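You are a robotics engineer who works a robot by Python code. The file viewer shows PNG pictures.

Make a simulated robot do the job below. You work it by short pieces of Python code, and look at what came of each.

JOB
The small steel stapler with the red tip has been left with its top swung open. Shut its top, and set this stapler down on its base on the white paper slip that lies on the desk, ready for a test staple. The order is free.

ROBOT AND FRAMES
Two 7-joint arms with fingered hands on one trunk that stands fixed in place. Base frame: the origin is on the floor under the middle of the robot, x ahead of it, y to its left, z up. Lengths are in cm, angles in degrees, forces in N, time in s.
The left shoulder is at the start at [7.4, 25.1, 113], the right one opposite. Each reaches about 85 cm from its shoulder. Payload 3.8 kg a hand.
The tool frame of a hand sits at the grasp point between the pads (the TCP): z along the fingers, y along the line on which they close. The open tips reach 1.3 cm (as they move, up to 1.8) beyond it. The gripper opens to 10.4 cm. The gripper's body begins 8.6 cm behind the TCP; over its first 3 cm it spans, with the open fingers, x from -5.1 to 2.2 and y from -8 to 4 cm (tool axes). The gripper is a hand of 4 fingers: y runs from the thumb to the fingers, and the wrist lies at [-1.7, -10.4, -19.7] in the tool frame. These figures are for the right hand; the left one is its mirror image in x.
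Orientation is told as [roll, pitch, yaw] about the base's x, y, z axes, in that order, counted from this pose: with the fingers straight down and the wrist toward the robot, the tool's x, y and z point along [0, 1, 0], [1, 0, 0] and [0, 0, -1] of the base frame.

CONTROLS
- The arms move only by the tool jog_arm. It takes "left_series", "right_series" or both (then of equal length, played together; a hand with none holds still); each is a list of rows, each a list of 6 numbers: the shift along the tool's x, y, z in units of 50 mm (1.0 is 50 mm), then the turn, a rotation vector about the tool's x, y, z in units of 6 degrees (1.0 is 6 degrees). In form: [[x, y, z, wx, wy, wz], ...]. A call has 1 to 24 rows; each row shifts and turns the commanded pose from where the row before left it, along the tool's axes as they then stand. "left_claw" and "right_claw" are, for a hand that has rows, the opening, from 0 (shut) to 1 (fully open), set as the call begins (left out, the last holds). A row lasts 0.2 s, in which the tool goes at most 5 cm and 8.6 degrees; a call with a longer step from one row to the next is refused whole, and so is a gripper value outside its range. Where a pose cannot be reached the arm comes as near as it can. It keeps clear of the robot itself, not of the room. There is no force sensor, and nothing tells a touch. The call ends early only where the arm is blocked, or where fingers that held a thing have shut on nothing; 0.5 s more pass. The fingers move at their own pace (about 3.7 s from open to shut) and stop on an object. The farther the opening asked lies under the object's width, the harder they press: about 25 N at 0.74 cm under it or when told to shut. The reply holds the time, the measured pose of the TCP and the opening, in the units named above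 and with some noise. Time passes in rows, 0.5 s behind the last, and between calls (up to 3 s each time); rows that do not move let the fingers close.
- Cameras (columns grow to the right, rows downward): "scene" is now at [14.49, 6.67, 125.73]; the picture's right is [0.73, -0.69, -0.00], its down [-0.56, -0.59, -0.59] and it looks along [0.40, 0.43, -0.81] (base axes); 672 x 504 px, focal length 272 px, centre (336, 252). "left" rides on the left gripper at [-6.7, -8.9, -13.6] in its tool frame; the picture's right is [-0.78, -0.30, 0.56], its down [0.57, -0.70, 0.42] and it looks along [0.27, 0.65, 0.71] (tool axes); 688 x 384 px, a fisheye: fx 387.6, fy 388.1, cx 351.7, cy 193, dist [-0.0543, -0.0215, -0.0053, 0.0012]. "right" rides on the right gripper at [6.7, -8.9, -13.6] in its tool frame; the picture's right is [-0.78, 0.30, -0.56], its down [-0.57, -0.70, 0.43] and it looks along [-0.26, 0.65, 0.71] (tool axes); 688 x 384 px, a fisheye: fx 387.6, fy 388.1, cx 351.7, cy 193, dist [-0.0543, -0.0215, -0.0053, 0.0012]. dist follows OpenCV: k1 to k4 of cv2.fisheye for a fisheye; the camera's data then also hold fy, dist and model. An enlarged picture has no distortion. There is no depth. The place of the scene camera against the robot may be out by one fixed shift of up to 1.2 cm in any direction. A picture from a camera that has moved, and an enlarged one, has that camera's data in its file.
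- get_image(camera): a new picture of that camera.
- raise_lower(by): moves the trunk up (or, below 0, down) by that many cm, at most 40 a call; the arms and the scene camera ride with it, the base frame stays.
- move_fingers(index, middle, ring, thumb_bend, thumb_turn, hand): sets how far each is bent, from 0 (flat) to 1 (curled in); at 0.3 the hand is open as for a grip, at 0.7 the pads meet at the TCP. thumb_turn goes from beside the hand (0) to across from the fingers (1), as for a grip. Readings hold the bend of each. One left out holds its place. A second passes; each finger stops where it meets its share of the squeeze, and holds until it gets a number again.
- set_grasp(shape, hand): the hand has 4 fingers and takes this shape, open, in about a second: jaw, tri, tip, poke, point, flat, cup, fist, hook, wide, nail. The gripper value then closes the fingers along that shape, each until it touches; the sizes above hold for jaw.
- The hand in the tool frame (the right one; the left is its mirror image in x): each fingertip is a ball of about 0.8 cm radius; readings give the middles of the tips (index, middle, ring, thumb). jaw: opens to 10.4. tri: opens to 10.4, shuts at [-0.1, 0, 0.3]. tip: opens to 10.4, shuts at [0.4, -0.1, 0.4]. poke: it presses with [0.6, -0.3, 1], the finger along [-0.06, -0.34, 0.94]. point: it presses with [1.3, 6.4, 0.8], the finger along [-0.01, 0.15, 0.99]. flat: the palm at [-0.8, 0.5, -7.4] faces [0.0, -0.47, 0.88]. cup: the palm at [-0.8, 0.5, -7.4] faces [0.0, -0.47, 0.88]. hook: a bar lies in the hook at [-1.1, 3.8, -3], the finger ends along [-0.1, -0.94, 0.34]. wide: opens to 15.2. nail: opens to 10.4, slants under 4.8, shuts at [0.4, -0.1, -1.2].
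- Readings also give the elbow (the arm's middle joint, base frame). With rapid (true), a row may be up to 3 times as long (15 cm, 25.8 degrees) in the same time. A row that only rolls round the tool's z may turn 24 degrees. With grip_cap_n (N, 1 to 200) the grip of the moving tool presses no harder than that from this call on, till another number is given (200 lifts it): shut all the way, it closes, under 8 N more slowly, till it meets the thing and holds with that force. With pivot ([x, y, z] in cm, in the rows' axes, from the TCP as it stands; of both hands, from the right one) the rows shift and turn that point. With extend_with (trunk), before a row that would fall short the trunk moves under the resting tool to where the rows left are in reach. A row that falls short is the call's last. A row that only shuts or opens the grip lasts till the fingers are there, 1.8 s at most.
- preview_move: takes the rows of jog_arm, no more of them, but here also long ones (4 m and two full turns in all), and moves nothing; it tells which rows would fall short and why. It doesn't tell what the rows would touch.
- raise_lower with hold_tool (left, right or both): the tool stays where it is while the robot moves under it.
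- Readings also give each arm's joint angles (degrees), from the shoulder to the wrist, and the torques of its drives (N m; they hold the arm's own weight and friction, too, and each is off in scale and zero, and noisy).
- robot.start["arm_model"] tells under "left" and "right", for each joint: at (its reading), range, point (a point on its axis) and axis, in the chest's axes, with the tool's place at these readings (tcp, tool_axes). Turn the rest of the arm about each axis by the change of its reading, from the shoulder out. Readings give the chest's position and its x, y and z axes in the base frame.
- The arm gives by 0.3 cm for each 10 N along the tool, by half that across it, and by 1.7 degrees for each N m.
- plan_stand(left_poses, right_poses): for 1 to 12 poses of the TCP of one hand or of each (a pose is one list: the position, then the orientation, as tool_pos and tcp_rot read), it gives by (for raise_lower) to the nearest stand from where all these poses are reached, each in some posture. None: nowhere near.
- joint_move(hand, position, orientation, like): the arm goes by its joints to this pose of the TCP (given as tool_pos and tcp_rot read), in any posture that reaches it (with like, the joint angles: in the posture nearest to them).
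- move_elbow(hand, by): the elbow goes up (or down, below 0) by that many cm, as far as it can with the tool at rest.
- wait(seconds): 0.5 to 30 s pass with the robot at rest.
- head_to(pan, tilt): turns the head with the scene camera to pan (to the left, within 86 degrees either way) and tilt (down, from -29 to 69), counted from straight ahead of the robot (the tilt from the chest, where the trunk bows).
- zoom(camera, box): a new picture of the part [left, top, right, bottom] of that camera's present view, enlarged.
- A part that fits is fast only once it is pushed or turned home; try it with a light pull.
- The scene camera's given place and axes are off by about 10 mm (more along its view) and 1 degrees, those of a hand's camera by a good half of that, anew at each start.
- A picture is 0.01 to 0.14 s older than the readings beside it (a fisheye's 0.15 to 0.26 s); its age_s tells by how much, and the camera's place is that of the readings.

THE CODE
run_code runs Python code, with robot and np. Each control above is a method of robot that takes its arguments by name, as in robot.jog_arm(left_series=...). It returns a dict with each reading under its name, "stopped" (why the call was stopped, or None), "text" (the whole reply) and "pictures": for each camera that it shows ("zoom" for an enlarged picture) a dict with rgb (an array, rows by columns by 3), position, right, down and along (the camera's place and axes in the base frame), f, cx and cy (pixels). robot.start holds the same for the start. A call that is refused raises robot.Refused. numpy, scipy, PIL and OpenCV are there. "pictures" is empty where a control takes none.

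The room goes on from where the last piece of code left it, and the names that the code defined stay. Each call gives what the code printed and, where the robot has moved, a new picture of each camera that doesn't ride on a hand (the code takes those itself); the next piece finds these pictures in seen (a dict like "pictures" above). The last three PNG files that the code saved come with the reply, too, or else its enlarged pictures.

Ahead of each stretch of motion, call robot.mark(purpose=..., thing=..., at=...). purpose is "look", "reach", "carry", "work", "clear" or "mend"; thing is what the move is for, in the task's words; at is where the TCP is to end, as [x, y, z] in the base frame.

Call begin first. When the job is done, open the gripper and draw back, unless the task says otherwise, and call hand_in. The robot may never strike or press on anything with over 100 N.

Request:
begin()

```text
The code runs in /workdir/runs/start0.
clock: 0.0
left_tool_pos: [40.99, 44.31, 99.48]
left_tcp_rot: [-0.1, 0.1, 0.1]
left_gripper_width: 10.37
left_shape: jaw
left_bend: [0.3, 0.3, 0.3, 0.3, 0.98]
left_fingertips: [[-1.15, 5.91, 0.32], [1.13, 6.0, 0.39], [3.52, 5.97, -0.04], [-0.05, -6.01, 0.11]]
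left_joint angles: [4.1, 64.6, 36.2, 130.3, 70.5, -96.3, 23.1]
left_joint torques: [5.43, 8.91, 5.72, 1.52, -0.12, 0.49, 0.09]
left_elbow: [8.96, 54.82, 100.36]
right_tool_pos: [46.54, 4.97, 103.73]
right_tcp_rot: [-0.2, 0.1, 0.1]
right_gripper_width: 10.36
right_shape: jaw
right_bend: [0.3, 0.3, 0.3, 0.3, 0.98]
right_fingertips: [[1.12, 5.88, 0.27], [-1.02, 6.01, 0.39], [-3.5, 5.85, -0.01], [-0.01, -6.07, 0.09]]
right_joint angles: [115.8, 8.1, -87.2, 107.9, -108.6, 95.7, -81.7]
right_joint torques: [14.27, 1.34, 7.43, -1.96, -0.92, 0.01, 0.01]
right_elbow: [38.15, -26.62, 122.75]
trunk travel left (down, up): [-28.2, 47.4]
chest position: [5.74, 0.17, 113.15]
chest axes: [[0.9892, 0.0002, -0.1468], [-0.0004, 1.0, -0.0015], [0.1468, 0.0016, 0.9892]]
head pan, tilt: [46.6, 53.9]
at 0 s; pictures: scene
```

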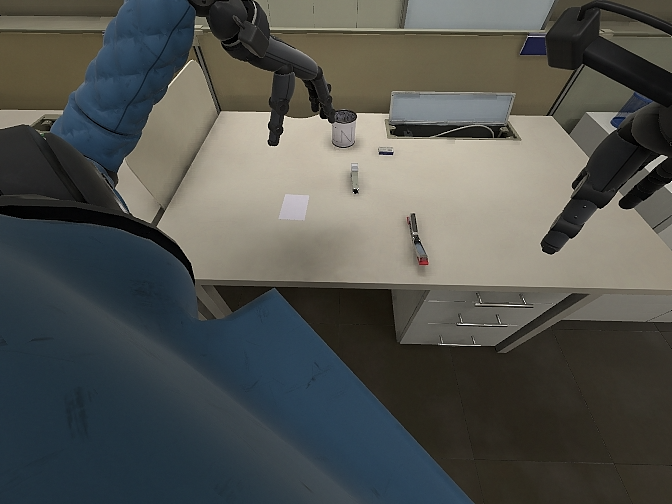

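```python
import numpy as np, cv2, json
from PIL import Image
print(robot.start.keys())
print(robot.start["arm_model"])
p=robot.start['pictures']['scene']
print({k:v for k,v in p.items() if k!='rgb'})
z=robot.zoom(camera='scene',box=[375,200,465,280]); z1=z['pictures']['zoom']; print({k:v for k,v in z1.items() if k!='rgb'}, z1['rgb'].shape)
Image.fromarray(z1['rgb']).save('a.png')
l=robot.get_image(camera='left')['pictures']['left']; r=robot.get_image(camera='right')['pictures']['right']
Image.fromarray(l['rgb']).save('l.png');Image.fromarray(r['rgb']).save('r.png')
print({k:v for k,v in l.items() if k!='rgb'});print({k:v for k,v in r.items() if k!='rgb'})
```

```text
dict_keys(['stopped', 'text', 'clock', 'left_tool_pos', 'left_tcp_rot', 'left_gripper_width', 'left_shape', 'left_bend', 'left_fingertips', 'left_joint angles', 'left_joint torques', 'left_elbow', 'right_tool_pos', 'right_tcp_rot', 'right_gripper_width', 'right_shape', 'right_bend', 'right_fingertips', 'right_joint angles', 'right_joint torques', 'right_elbow', 'trunk travel left (down, up)', 'chest position', 'chest axes', 'head pan, tilt', 'pictures', 'arm_model'])
{'left': {'at': [4.1, 64.57, 36.24, 130.27, 70.53, -96.25, 23.09], 'range': [[-66.0, 170.0], [-23.0, 147.0], [-147.0, 147.0], [2.0, 144.0], [-164.0, 164.0], [-115.0, 115.0], [-172.0, 172.0]], 'point': [[1.62, 17.99, 0.08], [1.62, 24.89, 0.09], [1.93, 33.63, -4.04], [4.91, 54.78, -11.92], [11.8, 53.58, -4.81], [23.18, 45.66, 9.93], [27.11, 45.67, 6.08]], 'axis': [[0.0002, -1.0, -0.0015], [0.9972, 0.0001, 0.0747], [-0.0319, -0.9038, 0.4268], [0.644, -0.3451, -0.6827], [-0.5626, 0.3911, -0.7284], [-0.274, -0.9194, -0.282], [-0.7141, -0.0019, 0.7]], 'slides': [False, False, False, False, False, False, False], 'tcp': [36.44, 44.03, -7.95], 'tool_axes':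 [[-0.0006, 1.0, 0.0021], [0.9888, 0.0003, 0.149], [0.149, 0.0021, -0.9888]]}, 'right': {'at': [115.76, 8.14, -87.21, 107.87, -108.58, 95.73, -81.7], 'range': [[-66.0, 170.0], [-23.0, 147.0], [-147.0, 147.0], [2.0, 144.0], [-164.0, 164.0], [-115.0, 115.0], [-172.0, 172.0]], 'point': [[1.63, -18.34, 0.02], [1.63, -25.24, 0.01], [10.24, -26.61, 4.2], [30.64, -26.9, 14.28], [31.6, -17.02, 15.3], [28.11, 2.9, 14.68], [32.04, 2.91, 10.83]], 'axis': [[0.0002, -1.0, -0.0015], [0.4374, 0.0015, -0.8992], [0.8902, -0.1421, 0.4328], [-0.4431, -0.0496, 0.8951], [-0.1726, 0.9845, -0.0309], [-0.6926, -0.1436, -0.7069], [0.7141, 0.0019, -0.7001]], 'slides': [False, False, False, False, False, False, False], 'tcp': [41.36, 4.62, -3.2], 'tool_axes': [[-0.0008, 1.0, 0.0018], [0.9888, 0.0005, 0.149], [0.149, 0.0019, -0.9888]]}}
{'position': array([ 14.49,   6.67, 125.73]), 'right': array([ 0.7267, -0.687 , -0.0013]), 'down': array([-0.5573, -0.5884, -0.5859]), 'along': array([ 0.4017,  0.4265, -0.8104]), 'f': 272.4, 'cx': 336.0, 'cy': 252.0, 'age_s': 0.102}
{'position': array([ 14.49,   6.67, 125.73]), 'right': array([ 0.7267, -0.687 , -0.0013]), 'down': array([-0.5573, -0.5884, -0.5859]), 'along': array([ 0.4017,  0.4265, -0.8104]), 'f': 1716.0, 'cx': -193.2, 'cy': 327.6, 'age_s': 0.102} (504, 672, 3)
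{'position': array([ 31.99,  37.63, 113.2 ]), 'right': array([-0.2959, -0.7765, -0.5564]), 'down': array([-0.7021,  0.5717, -0.4245]), 'along': array([ 0.6477,  0.2651, -0.7143]), 'f': 387.6, 'cx': 351.7, 'cy': 193.0, 'fy': 388.1, 'dist': array([-0.0543, -0.0215, -0.0053,  0.0012]), 'model': 'fisheye', 'age_s': 0.245}
{'position': array([ 37.83,  11.78, 117.22]), 'right': array([ 0.2972, -0.7758,  0.5566]), 'down': array([-0.7014, -0.5729, -0.4241]), 'along': array([ 0.6479, -0.2643, -0.7144]), 'f': 387.6, 'cx': 351.7, 'cy': 193.0, 'fy': 388.1, 'dist': array([-0.0543, -0.0215, -0.0053,  0.0012]), 'model': 'fisheye', 'age_s': 0.182}
at 0 s; pictures: a.png, l.png, r.png
```

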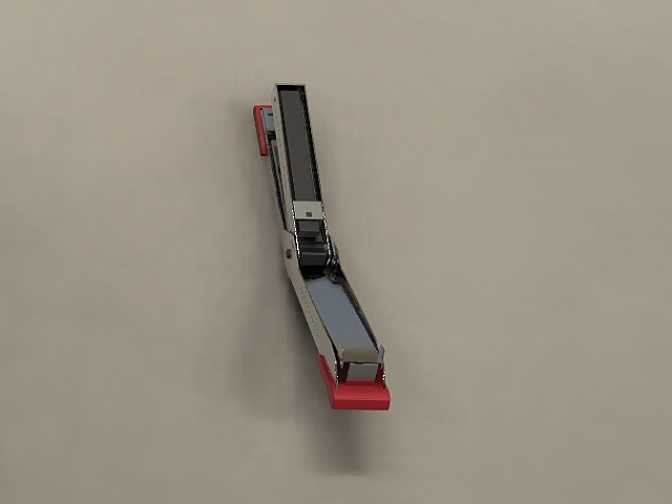

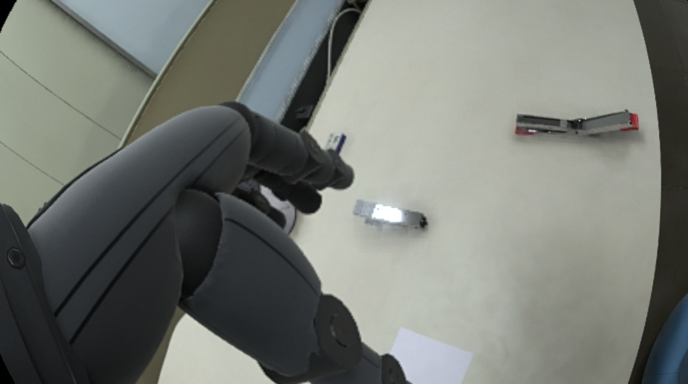

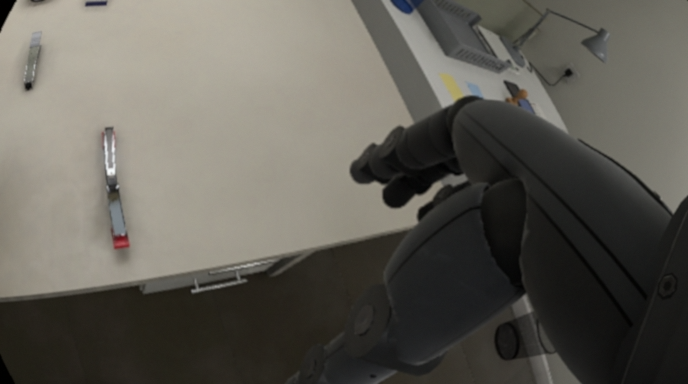

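```python
def meta(p): return {k:v for k,v in p.items() if k!='rgb'}
def zoom(cam,box,name=None):
    p=robot.zoom(camera=cam,box=box)['pictures']['zoom']
    if name: Image.fromarray(p['rgb']).save(name)
    return p
zl=zoom('left',[500,80,655,170],'zl.png'); print(meta(zl),zl['rgb'].shape)
zr=zoom('right',[50,115,180,260],'zr.png'); print(meta(zr),zr['rgb'].shape)
zs=zoom('scene',[260,100,420,230],'zs.png'); print(meta(zs),zs['rgb'].shape)
```

```text
{'position': array([ 31.99,  37.63, 113.2 ]), 'right': array([-0.2959, -0.7765, -0.5564]), 'down': array([-0.7021,  0.5717, -0.4245]), 'along': array([ 0.6477,  0.2651, -0.7143]), 'f': 928.2, 'cx': -378.0, 'cy': 571.3, 'age_s': 0.245} (688, 688, 3)
{'position': array([ 37.83,  11.78, 117.22]), 'right': array([ 0.2972, -0.7758,  0.5566]), 'down': array([-0.7014, -0.5729, -0.4241]), 'along': array([ 0.6479, -0.2643, -0.7144]), 'f': 1115.9, 'cx': 1224.3, 'cy': 367.3, 'age_s': 0.182} (688, 688, 3)
{'position': array([ 14.49,   6.67, 125.73]), 'right': array([ 0.7267, -0.687 , -0.0013]), 'down': array([-0.5573, -0.5884, -0.5859]), 'along': array([ 0.4017,  0.4265, -0.8104]), 'f': 1056.0, 'cx': 320.5, 'cy': 589.3, 'age_s': 0.102} (504, 672, 3)
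at 0 s; pictures: zl.png, zr.png, zs.png
```

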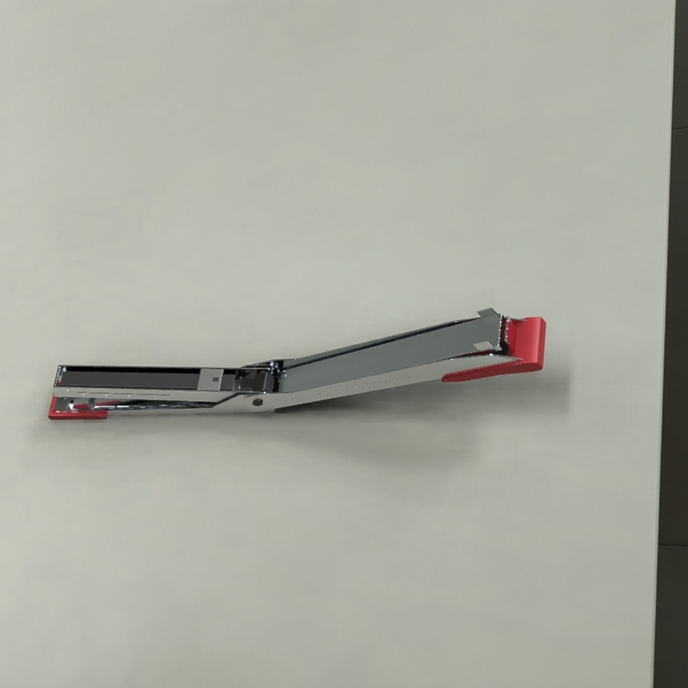

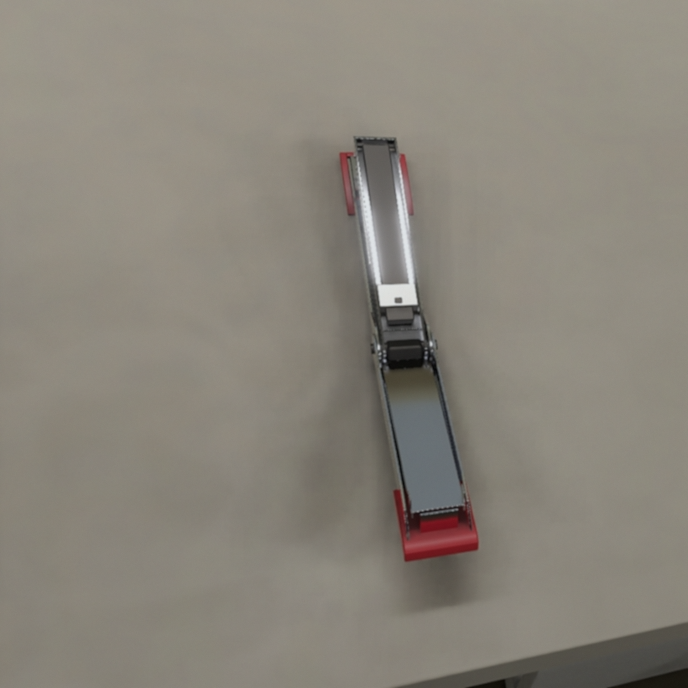

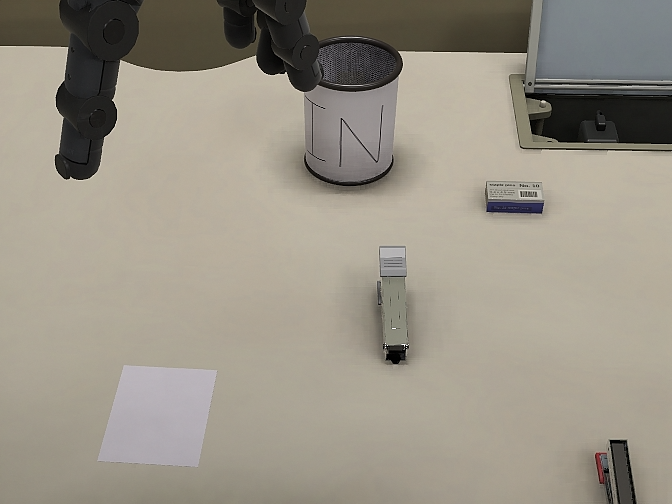

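```python
def ray(p,uv):
    u,v=uv
    if p.get('model')=='fisheye':
        K=np.array([[p['f'],0,p['cx']],[0,p['fy'],p['cy']],[0,0,1]])
        x,y=cv2.fisheye.undistortPoints(np.array([[[u,v]]],float),K,np.array(p['dist']))[0,0]
    else:
        x=(u-p['cx'])/p['f'];y=(v-p['cy'])/p['f']
    d=x*p['right']+y*p['down']+p['along']
    return np.array(p['position'],float),d/np.linalg.norm(d)
def tri(*obs):
    A=np.zeros((3,3));b=np.zeros(3);rs=[ray(p,uv) for p,uv in obs]
    for o,d in rs:
        M=np.eye(3)-np.outer(d,d);A+=M;b+=M@o
    X=np.linalg.solve(A,b)
    return X.round(2),[round(float(np.linalg.norm(np.cross(X-o,d))),2) for o,d in rs]
def onz(p,uv,z):
    o,d=ray(p,uv);return (o+d*(z-o[2])/d[2]).round(2)
def proj(p,X):
    d=np.array(X,float)-p['position'];c=np.array([d@p['right'],d@p['down'],d@p['along']])
    if p.get('model')=='fisheye':
        K=np.array([[p['f'],0,p['cx']],[0,p['fy'],p['cy']],[0,0,1]])
        return cv2.fisheye.distortPoints((c[:2]/c[2]).reshape(1,1,2),K,np.array(p['dist']))[0,0]
    return np.array([p['cx']+p['f']*c[0]/c[2],p['cy']+p['f']*c[1]/c[2]])
pts={'pusher hole':[(309,214),(216,379),(398,300)],
'mag FL':[(275,85),(54,386),(355,137)],
'mag FR':[(304,85),(58,366),(397,138)],
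'hinge L':[(289,254),(257,402),(373,348)],
'tip L':[(333,405),(542,366),(405,559)],
'tip R':[(390,405),(545,319),(478,547)],
'base FL':[(254,106),(49,417),(340,153)],
'base red rear L':[(262,155),(107,418),(348,215)]}
for k,(a,b,c) in pts.items():
    print(k,tri((z1,a),(zl,b),(zr,c)),tri((zl,b),(zr,c)),tri((z1,a),(zr,c)),tri((z1,a),(zl,b)))
a=zoom('left',[510,100,590,150],'a.png');b=zoom('left',[570,95,645,145],'b.png');zp=zoom('left',[370,290,500,384],'c.png')
zl_a,zl_b=a,b
```

```text
pusher hole (array([55.38, 24.14, 76.29]), [0.9, 0.64, 0.45]) (array([55.01, 24.49, 76.28]), [0.29, 0.29]) (array([54.26, 23.32, 78.68]), [0.51, 0.51]) (array([55.91, 23.89, 75.57]), [0.71, 0.71])
mag FL (array([59.23, 28.76, 76.91]), [0.84, 0.59, 0.43]) (array([58.86, 29.07, 76.92]), [0.27, 0.27]) (array([57.67, 27.57, 79.58]), [0.43, 0.43]) (array([59.91, 28.61, 76.11]), [0.64, 0.64])
mag FR (array([60.12, 28.01, 76.79]), [0.85, 0.6, 0.42]) (array([59.76, 28.32, 76.77]), [0.28, 0.28]) (array([58.47, 26.85, 79.54]), [0.43, 0.43]) (array([60.79, 27.85, 76.02]), [0.66, 0.66])
hinge L (array([53.76, 23.68, 75.77]), [0.9, 0.63, 0.46]) (array([53.4 , 24.03, 75.78]), [0.29, 0.29]) (array([52.84, 22.94, 77.98]), [0.52, 0.52]) (array([54.25, 23.42, 75.06]), [0.7, 0.7])
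tip L (array([48.1 , 18.14, 77.7 ]), [0.93, 0.65, 0.48]) (array([47.75, 18.53, 77.69]), [0.3, 0.3]) (array([47.65, 17.74, 79.4 ]), [0.58, 0.58]) (array([48.43, 17.79, 77.13]), [0.73, 0.73])
tip R (array([49.41, 16.84, 77.73]), [0.96, 0.64, 0.5]) (array([49.04, 17.25, 77.73]), [0.28, 0.28]) (array([48.86, 16.47, 79.54]), [0.61, 0.61]) (array([49.8 , 16.46, 77.13]), [0.74, 0.74])
base FL (array([59.34, 29.42, 75.1 ]), [0.87, 0.64, 0.41]) (array([59.  , 29.73, 75.03]), [0.3, 0.3]) (array([57.81, 28.2 , 77.85]), [0.42, 0.42]) (array([59.97, 29.29, 74.31]), [0.69, 0.69])
base red rear L (array([57.64, 27.7 , 74.92]), [0.9, 0.63, 0.44]) (array([57.27, 28.03, 74.89]), [0.29, 0.29]) (array([56.26, 26.6 , 77.6 ]), [0.47, 0.47]) (array([58.26, 27.52, 74.11]), [0.7, 0.7])
at 0 s; pictures: a.png, b.png, c.png
```

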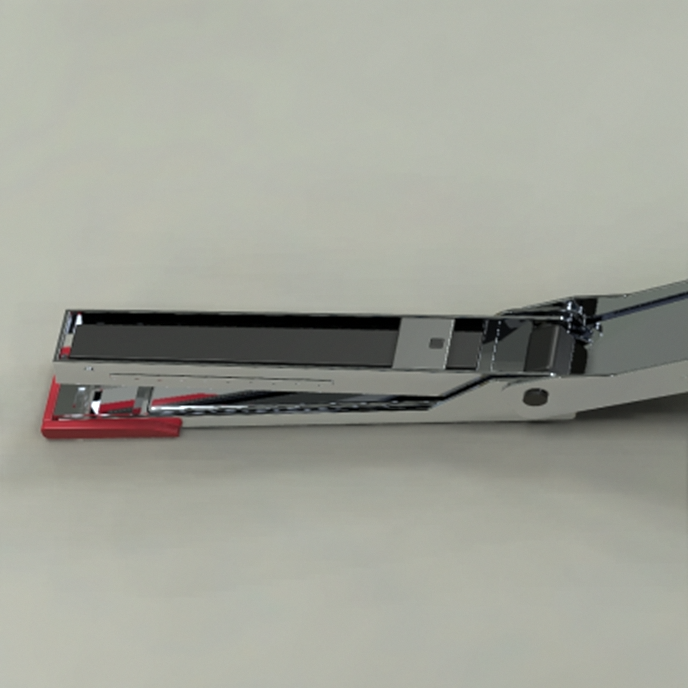

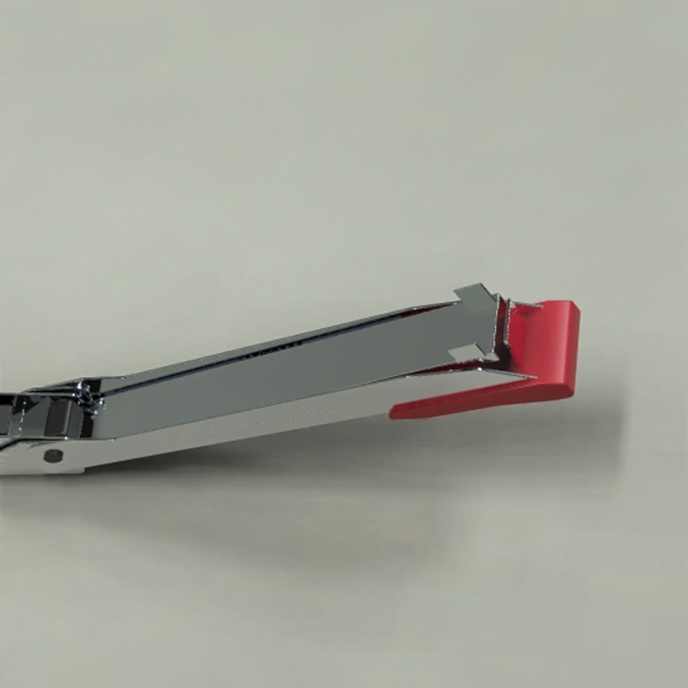

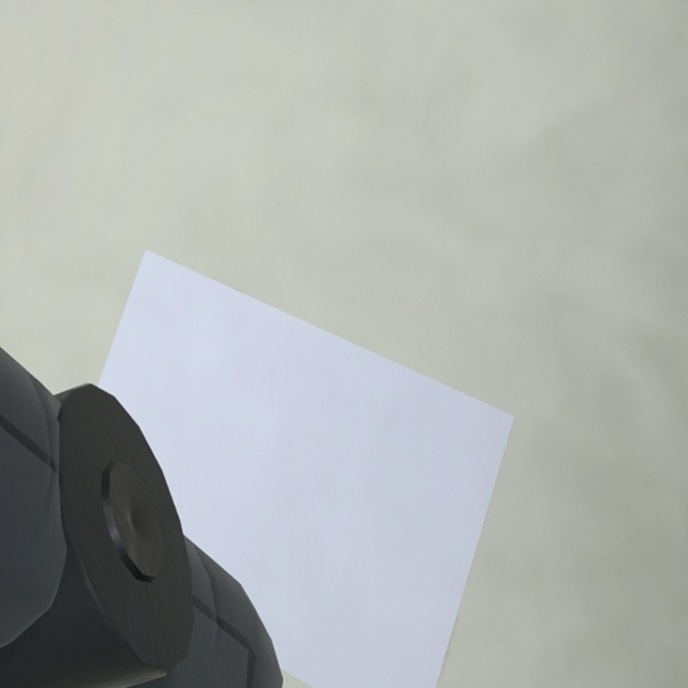

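```python
from scipy.spatial.transform import Rotation as Rot
from scipy.optimize import least_squares
print('paper',tri((zs,(217,370)),(zp,(146,250))),tri((zs,(199,467)),(zp,(514,417))))
for uv in [(124,365),(217,370),(199,467),(98,461)]: print(onz(zs,uv,74.5))
for uv in [(146,250),(514,417)]: print('L',onz(zp,uv,74.5))
print('edge',onz(zl,(674,10),74.5),onz(zl,(657,680),74.5),onz(zr,(420,685),74.5),onz(zr,(686,624),74.5))
print('other stapler',onz(zs,(396,362),74.5),onz(zs,(393,247),77.5))
R0=np.array([[0,1,0],[1,0,0],[0,0,-1.]]).T
def Rof(rpy): return Rot.from_euler('xyz',rpy,degrees=True).as_matrix()@R0
def rpyof(R): return Rot.from_matrix(R@R0.T).as_euler('xyz',degrees=True)
S=robot.start
AM=S['arm_model']
def fk(hand,q,st,full=False):
    m=AM[hand];R=np.eye(3);t=np.zeros(3);P=[]
    for i in range(7):
        a=np.array(m['axis'][i]);a=a/np.linalg.norm(a);p=np.array(m['point'][i])
        P.append(R@p+t)
        Ri=Rot.from_rotvec(a*np.radians(q[i]-m['at'][i])).as_matrix()
        t=t+R@(p-Ri@p);R=R@Ri
    C=np.array(st['chest axes']).T;c=np.array(st['chest position'])
    pos=C@(R@np.array(m['tcp'])+t)+c;Rt=C@R@np.array(m['tool_axes']).T
    if full: return pos,Rt,[C@p+c for p in P]
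    return pos,Rt
print(fk('left',S['left_joint angles'],S,True))
print(S['text'])
h1=zoom('scene',[190,0,370,160],'a.png');h2=zoom('scene',[520,110,672,270],'b.png');h3=zoom('left',[200,80,420,300],'c.png')
```

```text
paper (array([46.76, 52.31, 74.97]), [0.65, 0.65]) (array([40.  , 46.12, 75.09]), [0.67, 0.67])
[43.24 57.42 74.5 ]
[47.69 52.5  74.5 ]
[40.89 46.26 74.5 ]
[36.42 51.23 74.5 ]
L [46.34 52.77 74.5 ]
L [39.53 46.59 74.5 ]
edge [58.2   3.47 74.5 ] [38.57 22.71 74.5 ] [45.92 16.33 74.5 ] [51.4  10.92 74.5 ]
other stapler [57.43 44.4  74.5 ] [63.63 50.97 77.5 ]
(array([40.58513291, 44.19456376, 99.854643  ]), array([[-6.25067526e-04,  9.99995872e-01,  1.18657762e-03],
       [ 1.00000165e+00,  6.75095550e-04,  1.84350031e-03],
       [ 1.96209423e-03,  1.18776653e-03, -9.99997484e-01]]), [array([  7.347052,  18.160452, 112.964335]), array([  7.34576 ,  25.060468, 112.963877]), array([  7.04296272,  33.79609658, 108.8244247 ]), array([  8.82744375,  54.93761636, 100.56979081]), array([ 16.68908466,  53.73985162, 106.5888841 ]), array([ 30.11314226,  45.82568901, 119.49877269]), array([ 33.43091863,  45.8358045 , 115.10994517])])
clock: 0.0
left_tool_pos: [40.99, 44.31, 99.48]
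left_tcp_rot: [-0.1, 0.1, 0.1]
left_gripper_width: 10.37
left_shape: jaw
left_bend: [0.3, 0.3, 0.3, 0.3, 0.98]
left_fingertips: [[-1.15, 5.91, 0.32], [1.13, 6.0, 0.39], [3.52, 5.97, -0.04], [-0.05, -6.01, 0.11]]
left_joint angles: [4.1, 64.6, 36.2, 130.3, 70.5, -96.3, 23.1]
left_joint torques: [5.43, 8.91, 5.72, 1.52, -0.12, 0.49, 0.09]
left_elbow: [8.96, 54.82, 100.36]
right_tool_pos: [46.54, 4.97, 103.73]
right_tcp_rot: [-0.2, 0.1, 0.1]
right_gripper_width: 10.36
right_shape: jaw
right_bend: [0.3, 0.3, 0.3, 0.3, 0.98]
right_fingertips: [[1.12, 5.88, 0.27], [-1.02, 6.01, 0.39], [-3.5, 5.85, -0.01], [-0.01, -6.07, 0.09]]
right_joint angles: [115.8, 8.1, -87.2, 107.9, -108.6, 95.7, -81.7]
right_joint torques: [14.27, 1.34, 7.43, -1.96, -0.92, 0.01, 0.01]
right_elbow: [38.15, -26.62, 122.75]
trunk travel left (down, up): [-28.2, 47.4]
chest position: [5.74, 0.17, 113.15]
chest axes: [[0.9892, 0.0002, -0.1468], [-0.0004, 1.0, -0.0015], [0.1468, 0.0016, 0.9892]]
head pan, tilt: [46.6, 53.9]
at 0 s; pictures: a.png, b.png, c.png
```

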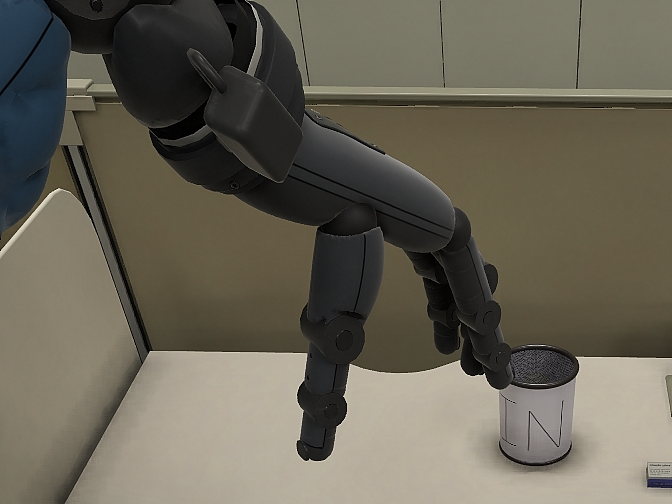

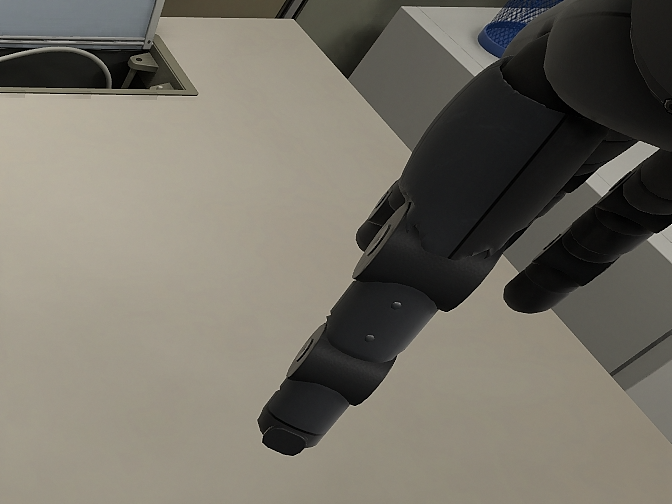

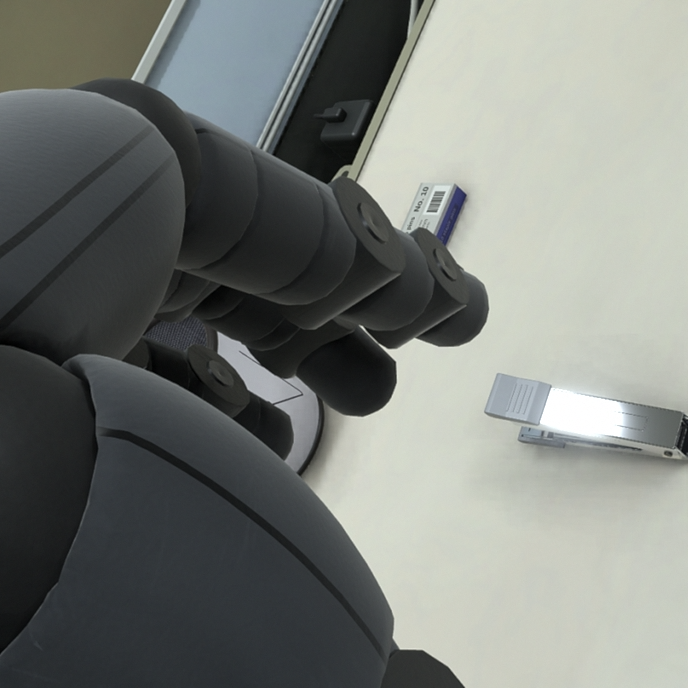

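```python
zo=zoom('left',[345,185,440,245],'a.png')
zo2=zoom('right',[5,25,65,95],'b.png')
zo3=zoom('scene',[330,155,380,200],'c.png')
def Rtilt(head,tilt,lean=0):
    # tool x along heading; tilt>0: hand leans toward the stapler's front
    h=np.radians(head);u=np.array([np.cos(h),np.sin(h),0]);w=np.array([-u[1],u[0],0])
    R=Rof([0,0,head-90])@Rot.from_rotvec([np.radians(lean),0,0]).as_matrix()
    return Rot.from_rotvec(w*np.radians(tilt)).as_matrix()@R
def ik(hand,pos,R,q0,st,wq=0.002):
    rg=np.array(AM[hand]['range'])
    def f(q):
        p,Rr=fk(hand,q,st)
        return np.r_[p-pos,np.degrees(Rot.from_matrix(Rr@R.T).as_rotvec())*0.3,wq*(q-q0)]
    s=least_squares(f,np.clip(q0,rg[:,0]+3.1,rg[:,1]-3.1),bounds=(rg[:,0]+3,rg[:,1]-3))
    return s.x,np.linalg.norm(s.fun[:6])
H=np.array([53.9,23.5,75.8]);u=np.array([.7071,.7071,0]);zz=np.array([0,0,1.])
q=np.array(S['left_joint angles'])
poses=[]
for th in range(160,39,-20):
    t=100-th
    P=H+6*(np.cos(np.radians(th))*u+np.sin(np.radians(th))*zz);R=Rtilt(45,t)
    q,e=ik('left',P,R,q,S);_,_,J=fk('left',q,S,True)
    print(th,t,P.round(1),rpyof(R).round(0),q.round(0),round(e,2),'elbow',J[3].round(0),'wrist',J[5].round(0))
    poses.append(list(P)+list(rpyof(R)))
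print(robot.plan_stand(left_poses=[[float(x) for x in p] for p in poses])['text'])
```

```text
160 -60 [49.9 19.5 77.9] [ 60.   0. -45.] [ 14.  28. -44. 123. -31. -68. -10.] 0.0 elbow [12. 38. 84.] wrist [31. 15. 89.]
140 -40 [50.6 20.2 79.7] [ 40.   0. -45.] [ 21.  30. -34. 127.   0. -76. -13.] 0.0 elbow [16. 40. 85.] wrist [35. 20. 96.]
120 -20 [51.8 21.4 81. ] [ 20.   0. -45.] [ 27.  31. -23. 121.  29. -80. -14.] 0.0 elbow [19. 41. 87.] wrist [ 41.  25. 100.]
100 0 [53.2 22.8 81.7] [  0.   0. -45.] [ 33.  30. -14. 107.  51. -85. -18.] 0.0 elbow [22. 40. 88.] wrist [ 47.  31. 101.]
80 20 [54.6 24.2 81.7] [-20.   0. -45.] [ 40.  27.  -9.  86.  67. -92. -23.] 0.0 elbow [25. 39. 90.] wrist [ 53.  37. 100.]
60 40 [56.  25.6 81. ] [-40.   0. -45.] [ 50.  24.  -6.  58.  75. -98. -30.] 0.0 elbow [29. 38. 93.] wrist [58. 43. 95.]
40 60 [57.2 26.8 79.7] [-60.  -0. -45.] [  69.   21.   -7.   11.   77. -101.  -45.] 1.21 elbow [ 35.  36. 100.] wrist [61. 46. 89.]
by: -10.0
at 0 s; pictures: scene, a.png, b.png, c.png
```

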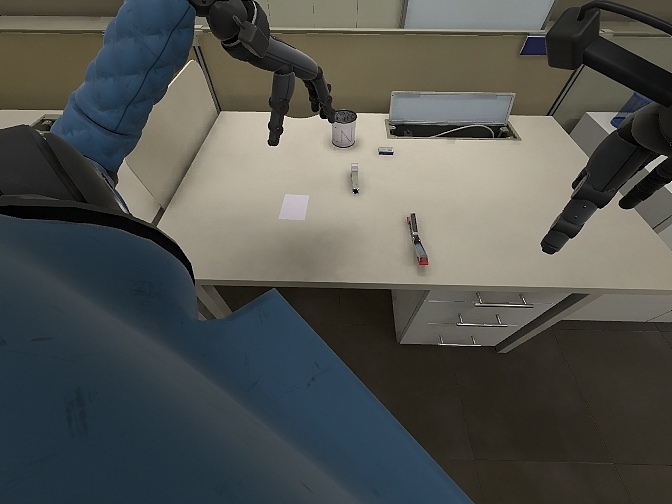

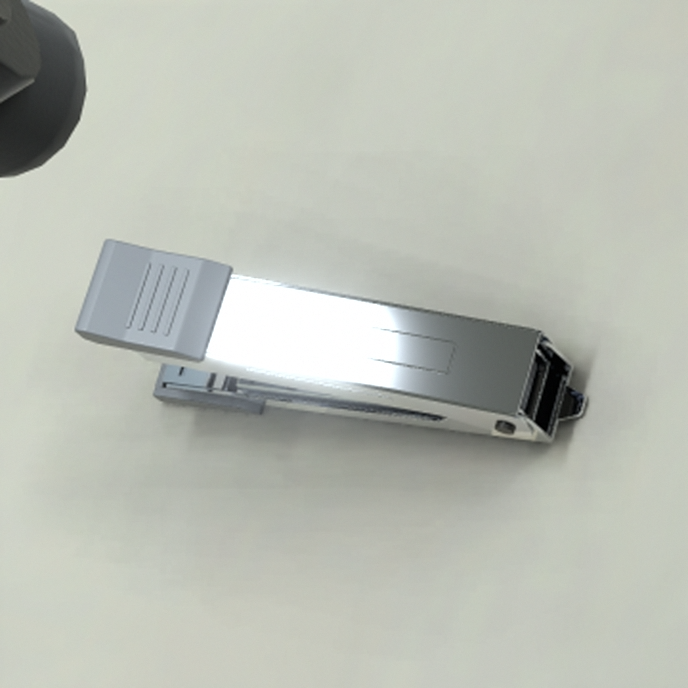

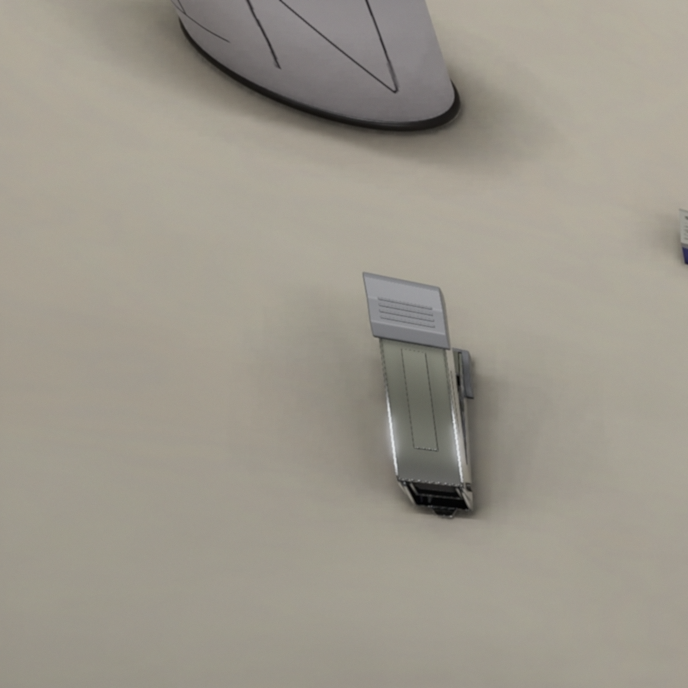

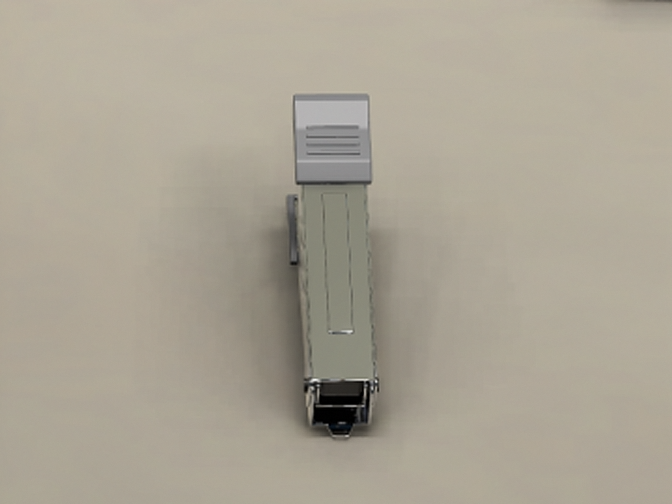

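```python
print('twin cap FL',tri((zo,(78,333)),(zo2,(364,273))),'FR',tri((zo,(108,240)),(zo2,(440,288))),'RL',tri((zo,(204,357)),(zo2,(372,336))))
views=[]  # (cam, state, picture)
S0=S
robot.mark(purpose='reach',thing="the stapler's open top",at=[48.9,18.4,77.3])
st=robot.set_grasp(shape='tip',hand='left');print(st['text'])
a=zoom('scene',[190,0,370,160],'a.png')
l=robot.get_image(camera='left')['pictures']['left'];Image.fromarray(l['rgb']).save('l.png')
```

```text
twin cap FL (array([61.32, 51.7 , 77.91]), [0.25, 0.25]) FR (array([62.64, 50.39, 78.  ]), [0.23, 0.23]) RL (array([59.56, 49.8 , 77.36]), [0.23, 0.23])
clock: 0.9
left_tool_pos: [40.88, 44.32, 99.67]
left_tcp_rot: [-0.1, 0.1, 0.1]
left_gripper_width: 9.83
left_shape: tip
left_bend: [0.32, 0.9, 0.92, 0.3, 0.98]
left_fingertips: [[-1.14, 5.79, 0.31], [1.1, -0.22, -4.07], [3.01, -0.84, -4.88], [-0.05, -6.01, 0.11]]
left_joint angles: [4.2, 64.7, 36.2, 130.3, 70.6, -96.3, 23.2]
left_joint torques: [5.33, 8.79, 5.52, 1.21, -0.12, 0.48, 0.08]
left_elbow: [9.1, 54.74, 100.49]
right_tool_pos: [46.45, 4.92, 103.52]
right_tcp_rot: [-0.2, 0.1, 0.0]
right_gripper_width: 10.36
right_shape: jaw
right_bend: [0.3, 0.3, 0.3, 0.3, 0.98]
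right_fingertips: [[1.12, 5.88, 0.27], [-1.02, 6.01, 0.39], [-3.5, 5.85, -0.01], [-0.01, -6.07, 0.09]]
right_joint angles: [115.7, 8.2, -87.2, 107.9, -108.5, 95.8, -81.7]
right_joint torques: [14.3, 1.47, 7.46, -1.97, -0.97, 0.0, 0.02]
right_elbow: [38.15, -26.62, 122.75]
trunk travel left (down, up): [-28.2, 47.4]
chest position: [5.74, 0.16, 113.15]
chest axes: [[0.9892, -0.0003, -0.1468], [0.0, 1.0, -0.0015], [0.1468, 0.0015, 0.9892]]
head pan, tilt: [46.6, 53.9]
at 1 s; pictures: scene, a.png, l.png
```

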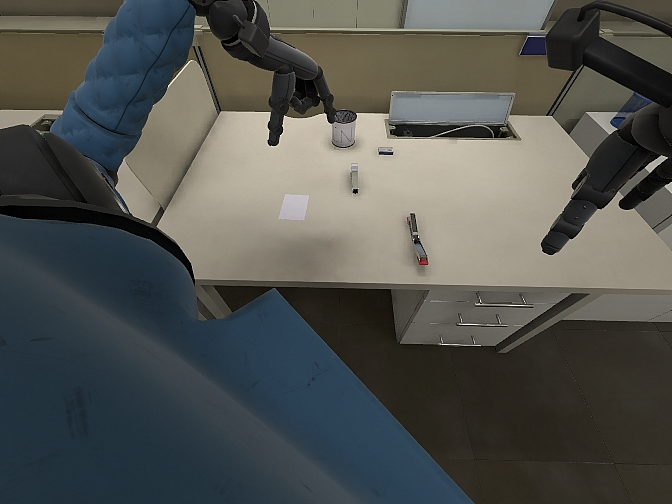

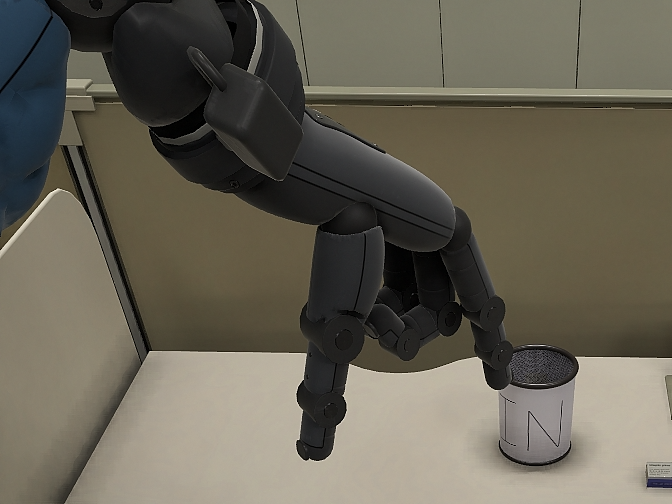

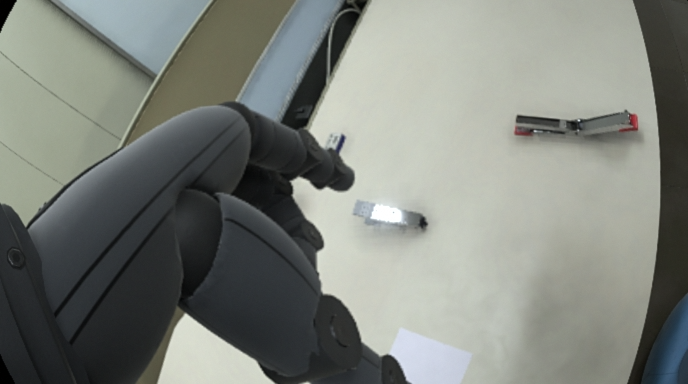

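```python
from scipy.spatial.transform import Slerp
for i in range(3):
    g=robot.get_image(camera='left');print(g.keys() if i==0 else '',g['pictures']['left']['position'],g['pictures']['left']['along'],g.get('left_tool_pos'),g.get('left_fingertips'))
def pose(st,h='left'): return np.array(st[h+'_tool_pos']),Rof(st[h+'_tcp_rot'])
def rows_of(p0,R_0,poses):
    rows=[];p,R=np.array(p0,float),R_0
    for P,Rn in poses:
        d=R.T@(np.array(P)-p)/5;w=np.degrees(Rot.from_matrix(R.T@Rn).as_rotvec())/6
        rows.append([float(x) for x in np.r_[d,w]]);p,R=np.array(P),Rn
    return rows
def ease(n):
    s=np.arange(1,n+1)/n;return 0.35*s+0.65*(3*s**2-2*s**3)
def path(p0,Ra,p1,Rb,n,via=None):
    sl=Slerp([0,1],Rot.from_matrix([Ra,Rb]));out=[]
    p0=np.array(p0,float);p1=np.array(p1,float)
    c=(p0+p1)/2 if via is None else np.array(via,float)
    for s in ease(n):
        out.append(((1-s)**2*p0+2*s*(1-s)*c+s*s*p1,sl(min(s,1)).as_matrix()))
    return out
def Rg(head,tilt,tw=14):
    return Rtilt(head,tilt)@Rot.from_rotvec([0,0,-np.radians(tw)]).as_matrix()
R=Rg(45,-55);print('tip line',R@np.array([-.8,3.3,0])/3.4,rpyof(R))
p0,Rc=pose(st)
P1=np.array([44.5,20.5,87.]);R1=Rg(52,-35,9)
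pp=path(p0,Rc,P1,R1,12,via=[43,30,96])
P2=np.array([46.3,15.8,79.8]);R2=Rg(45,-55)
pp2=path(P1,R1,P2,R2,8)
print(robot.preview_move(left_series=rows_of(p0,Rc,pp+pp2))['text'])
q=np.array(st['left_joint angles'])
for P,R in (pp+pp2)[1::2]:
    q,e=ik('left',P,R,q,st);_,_,J=fk('left',q,st,True)
    print(P.round(1),q.round(0),round(e,2),'elbow',J[3].round(0),'wrist',J[5].round(0),'cam',(P+R@np.array([-6.7,-8.9,-13.6])).round(1))
```

```text
dict_keys(['stopped', 'text', 'taken', 'pictures']) [ 32.    37.58 113.25] [ 0.6472  0.2644 -0.715 ] None None
 [ 32.    37.58 113.25] [ 0.6472  0.2644 -0.715 ] None None
 [ 32.    37.58 113.25] [ 0.6472  0.2644 -0.715 ] None None
tip line [ 0.70881064 -0.70353675  0.00532586] [ 54.18414727 -11.43001364 -36.86138975]
left hand would fall short: row 5, 6, 7, 8, 9, 10, 11, 13, 14, 15, 16, 18 (row 5: joint 4 at its end (1 is at the shoulder); short by 1.0 cm and 2.0 degrees; another posture of the arm reaches the last pose; with extend_with the robot looks for a place from which the rows are in reach)
left fingertips at the last pose, as now bent (base frame): [[50.7, 11.8, 79.9], [43.9, 14.2, 83.0], [43.5, 15.1, 84.9], [41.6, 19.3, 78.6]]
[41.3 41.3 98.8] [  5.  67.  29. 135.  67. -93.  26.] 0.0 elbow [  9.  55. 102.] wrist [ 30.  42. 118.] cam [ 31.7  34.3 111.8]
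[42.  36.5 97.1] [ 15.  70.  10. 141.  59. -89.  32.] 0.25 elbow [ 12.  56. 103.] wrist [ 31.  37. 116.] cam [ 31.3  29.2 108.9]
[42.8 31.2 94.7] [  36.   57.  -14.  141.   48. -100.   27.] 1.99 elbow [18. 52. 98.] wrist [ 33.  31. 114.] cam [ 30.7  23.7 104.9]
[43.6 26.3 91.7] [  44.   49.  -35.  141.   32. -104.   26.] 2.61 elbow [23. 48. 96.] wrist [ 34.  24. 110.] cam [ 30.2  19.  100.4]
[44.2 22.6 88.9] [  49.   45.  -54.  141.   17. -103.   28.] 2.03 elbow [25. 46. 96.] wrist [ 32.  19. 106.] cam [29.8 15.7 96.2]
[44.5 20.5 87. ] [  52.   45.  -66.  141.    8. -101.   31.] 1.15 elbow [25. 46. 96.] wrist [ 31.  17. 103.] cam [29.6 13.9 93.5]
[44.8 19.6 85.6] [  52.   44.  -72.  141.   -1. -100.   32.] 0.38 elbow [25. 46. 95.] wrist [ 29.  16. 101.] cam [29.5 13.  91.1]
[45.4 18.2 83.4] [ 50.  42. -79. 137. -13. -99.  32.] 0.0 elbow [25. 44. 94.] wrist [28. 15. 97.] cam [29.6 11.5 87.1]
[46.  16.7 81.2] [ 49.  38. -85. 131. -24. -98.  32.] 0.0 elbow [25. 42. 92.] wrist [27. 13. 93.] cam [29.8 10.1 83. ]
[46.3 15.8 79.8] [ 48.  35. -88. 127. -30. -97.  33.] 0.0 elbow [25. 41. 91.] wrist [27. 12. 90.] cam [30.   9.4 80.5]
at 1 s; pictures: scene
```

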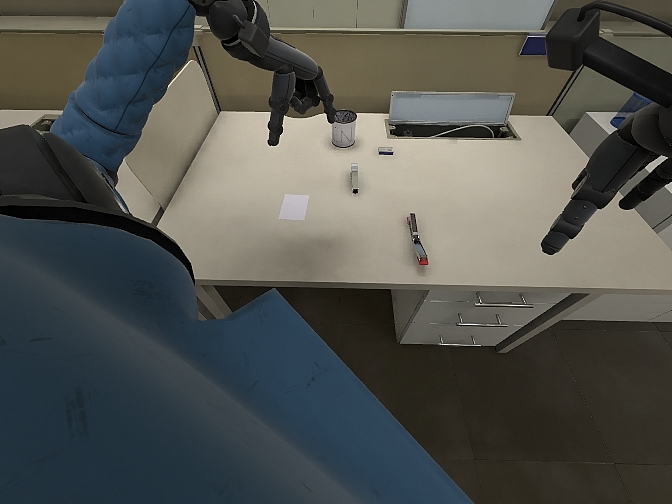

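```python
log=[]
def snap(st):
    c=robot.get_image(camera='left')['pictures']['left'];log.append((st,c));return c
def show(st):
    for k in ['stopped','clock','left_tool_pos','left_tcp_rot','left_gripper_width','left_bend','left_fingertips','left_joint angles','left_joint torques','left_elbow','chest position']: print(k,st[k])
log.append((S0,{**meta(zl)}));snap(st)
p0=np.array([40.93,44.31,99.58]);Rc=Rof([-.1,.1,.1])
P1=np.array([48.5,22,85.]);R1=Rg(52,-33,9)
pp=path(p0,Rc,P1,R1,12,via=[47.5,35,91])
pv=robot.preview_move(left_series=rows_of(p0,Rc,pp+path(P1,R1,P2,R2,8)));print(pv['text'])
if 'fall short' not in pv['text']:
    st=robot.jog_arm(left_series=rows_of(p0,Rc,pp),left_claw=0.45);show(st);print(P1,rpyof(R1))
    cmd=(P1,R1)
    c1=snap(st);Image.fromarray(c1['rgb']).save('l.png')
```

```text
every row is in reach
left fingertips at the last pose, as now bent (base frame): [[50.7, 11.8, 79.9], [43.8, 14.2, 83.1], [43.4, 15.1, 84.9], [41.6, 19.3, 78.7]]
stopped None
clock 4.5
left_tool_pos [48.35, 22.02, 85.17]
left_tcp_rot [32.8, -5.0, -30.2]
left_gripper_width 4.57
left_bend [0.53, 0.93, 0.95, 0.53, 1.0]
left_fingertips [[-0.89, 2.99, 0.49], [1.11, -0.35, -4.59], [2.94, -0.66, -5.4], [0.0, -3.21, 0.29]]
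left_joint angles [35.3, 42.1, -45.8, 136.5, 5.8, -91.3, 17.1]
left_joint torques [9.89, 2.16, 5.42, 4.58, -0.37, 0.35, 0.06]
left_elbow [20.71, 45.04, 91.48]
chest position [5.76, 0.13, 113.16]
[48.5 22.  85. ] [ 32.67661212  -4.88754392 -30.43356028]
at 5 s; pictures: scene, l.png
```

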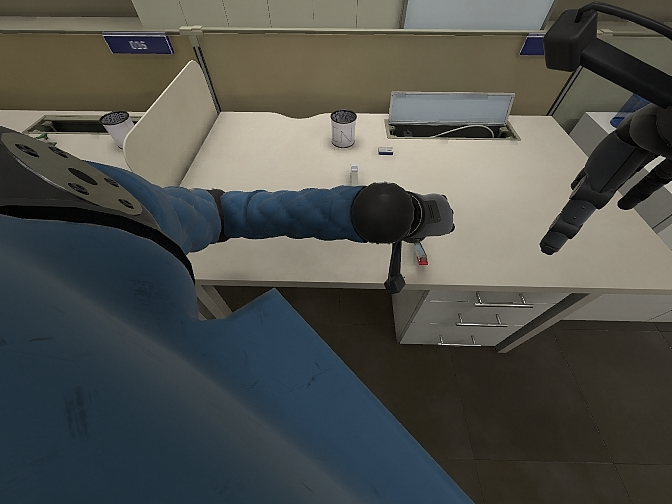

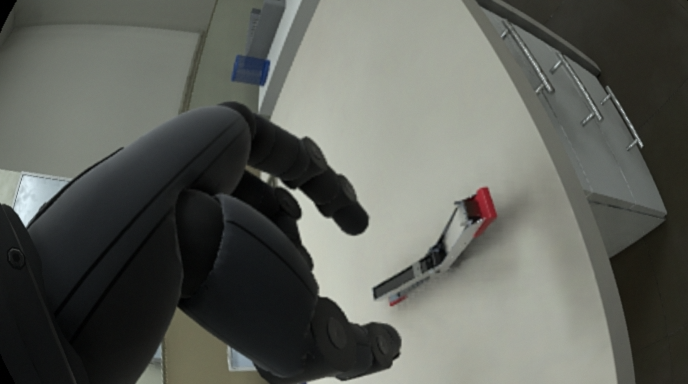

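```python
v1=zoom('left',[360,175,510,325],'a.png');print(meta(v1))
v1f=zoom('left',[290,190,470,380],'b.png');print(meta(v1f))
r1=robot.get_image(camera='right')['pictures']['right'];Image.fromarray(r1['rgb']).save('r.png');print(meta(r1))
```

```text
{'position': array([33.49, 15.67, 92.34]), 'right': array([-0.3678, -0.1946, -0.9093]), 'down': array([-0.2408,  0.9645, -0.1089]), 'along': array([ 0.8982,  0.1789, -0.4016]), 'f': 1561.8, 'cx': -33.6, 'cy': 82.2, 'age_s': 0.241}
{'position': array([33.49, 15.67, 92.34]), 'right': array([-0.3678, -0.1946, -0.9093]), 'down': array([-0.2408,  0.9645, -0.1089]), 'along': array([ 0.8982,  0.1789, -0.4016]), 'f': 1218.3, 'cx': 237.4, 'cy': 9.7, 'age_s': 0.241}
{'position': array([ 37.82,  11.74, 117.19]), 'right': array([ 0.2978, -0.7753,  0.557 ]), 'down': array([-0.7018, -0.5733, -0.4229]), 'along': array([ 0.6472, -0.2649, -0.7148]), 'f': 387.6, 'cx': 351.7, 'cy': 193.0, 'fy': 388.1, 'dist': array([-0.0543, -0.0215, -0.0053,  0.0012]), 'model': 'fisheye', 'age_s': 0.179}
at 5 s; pictures: a.png, b.png, r.png
```

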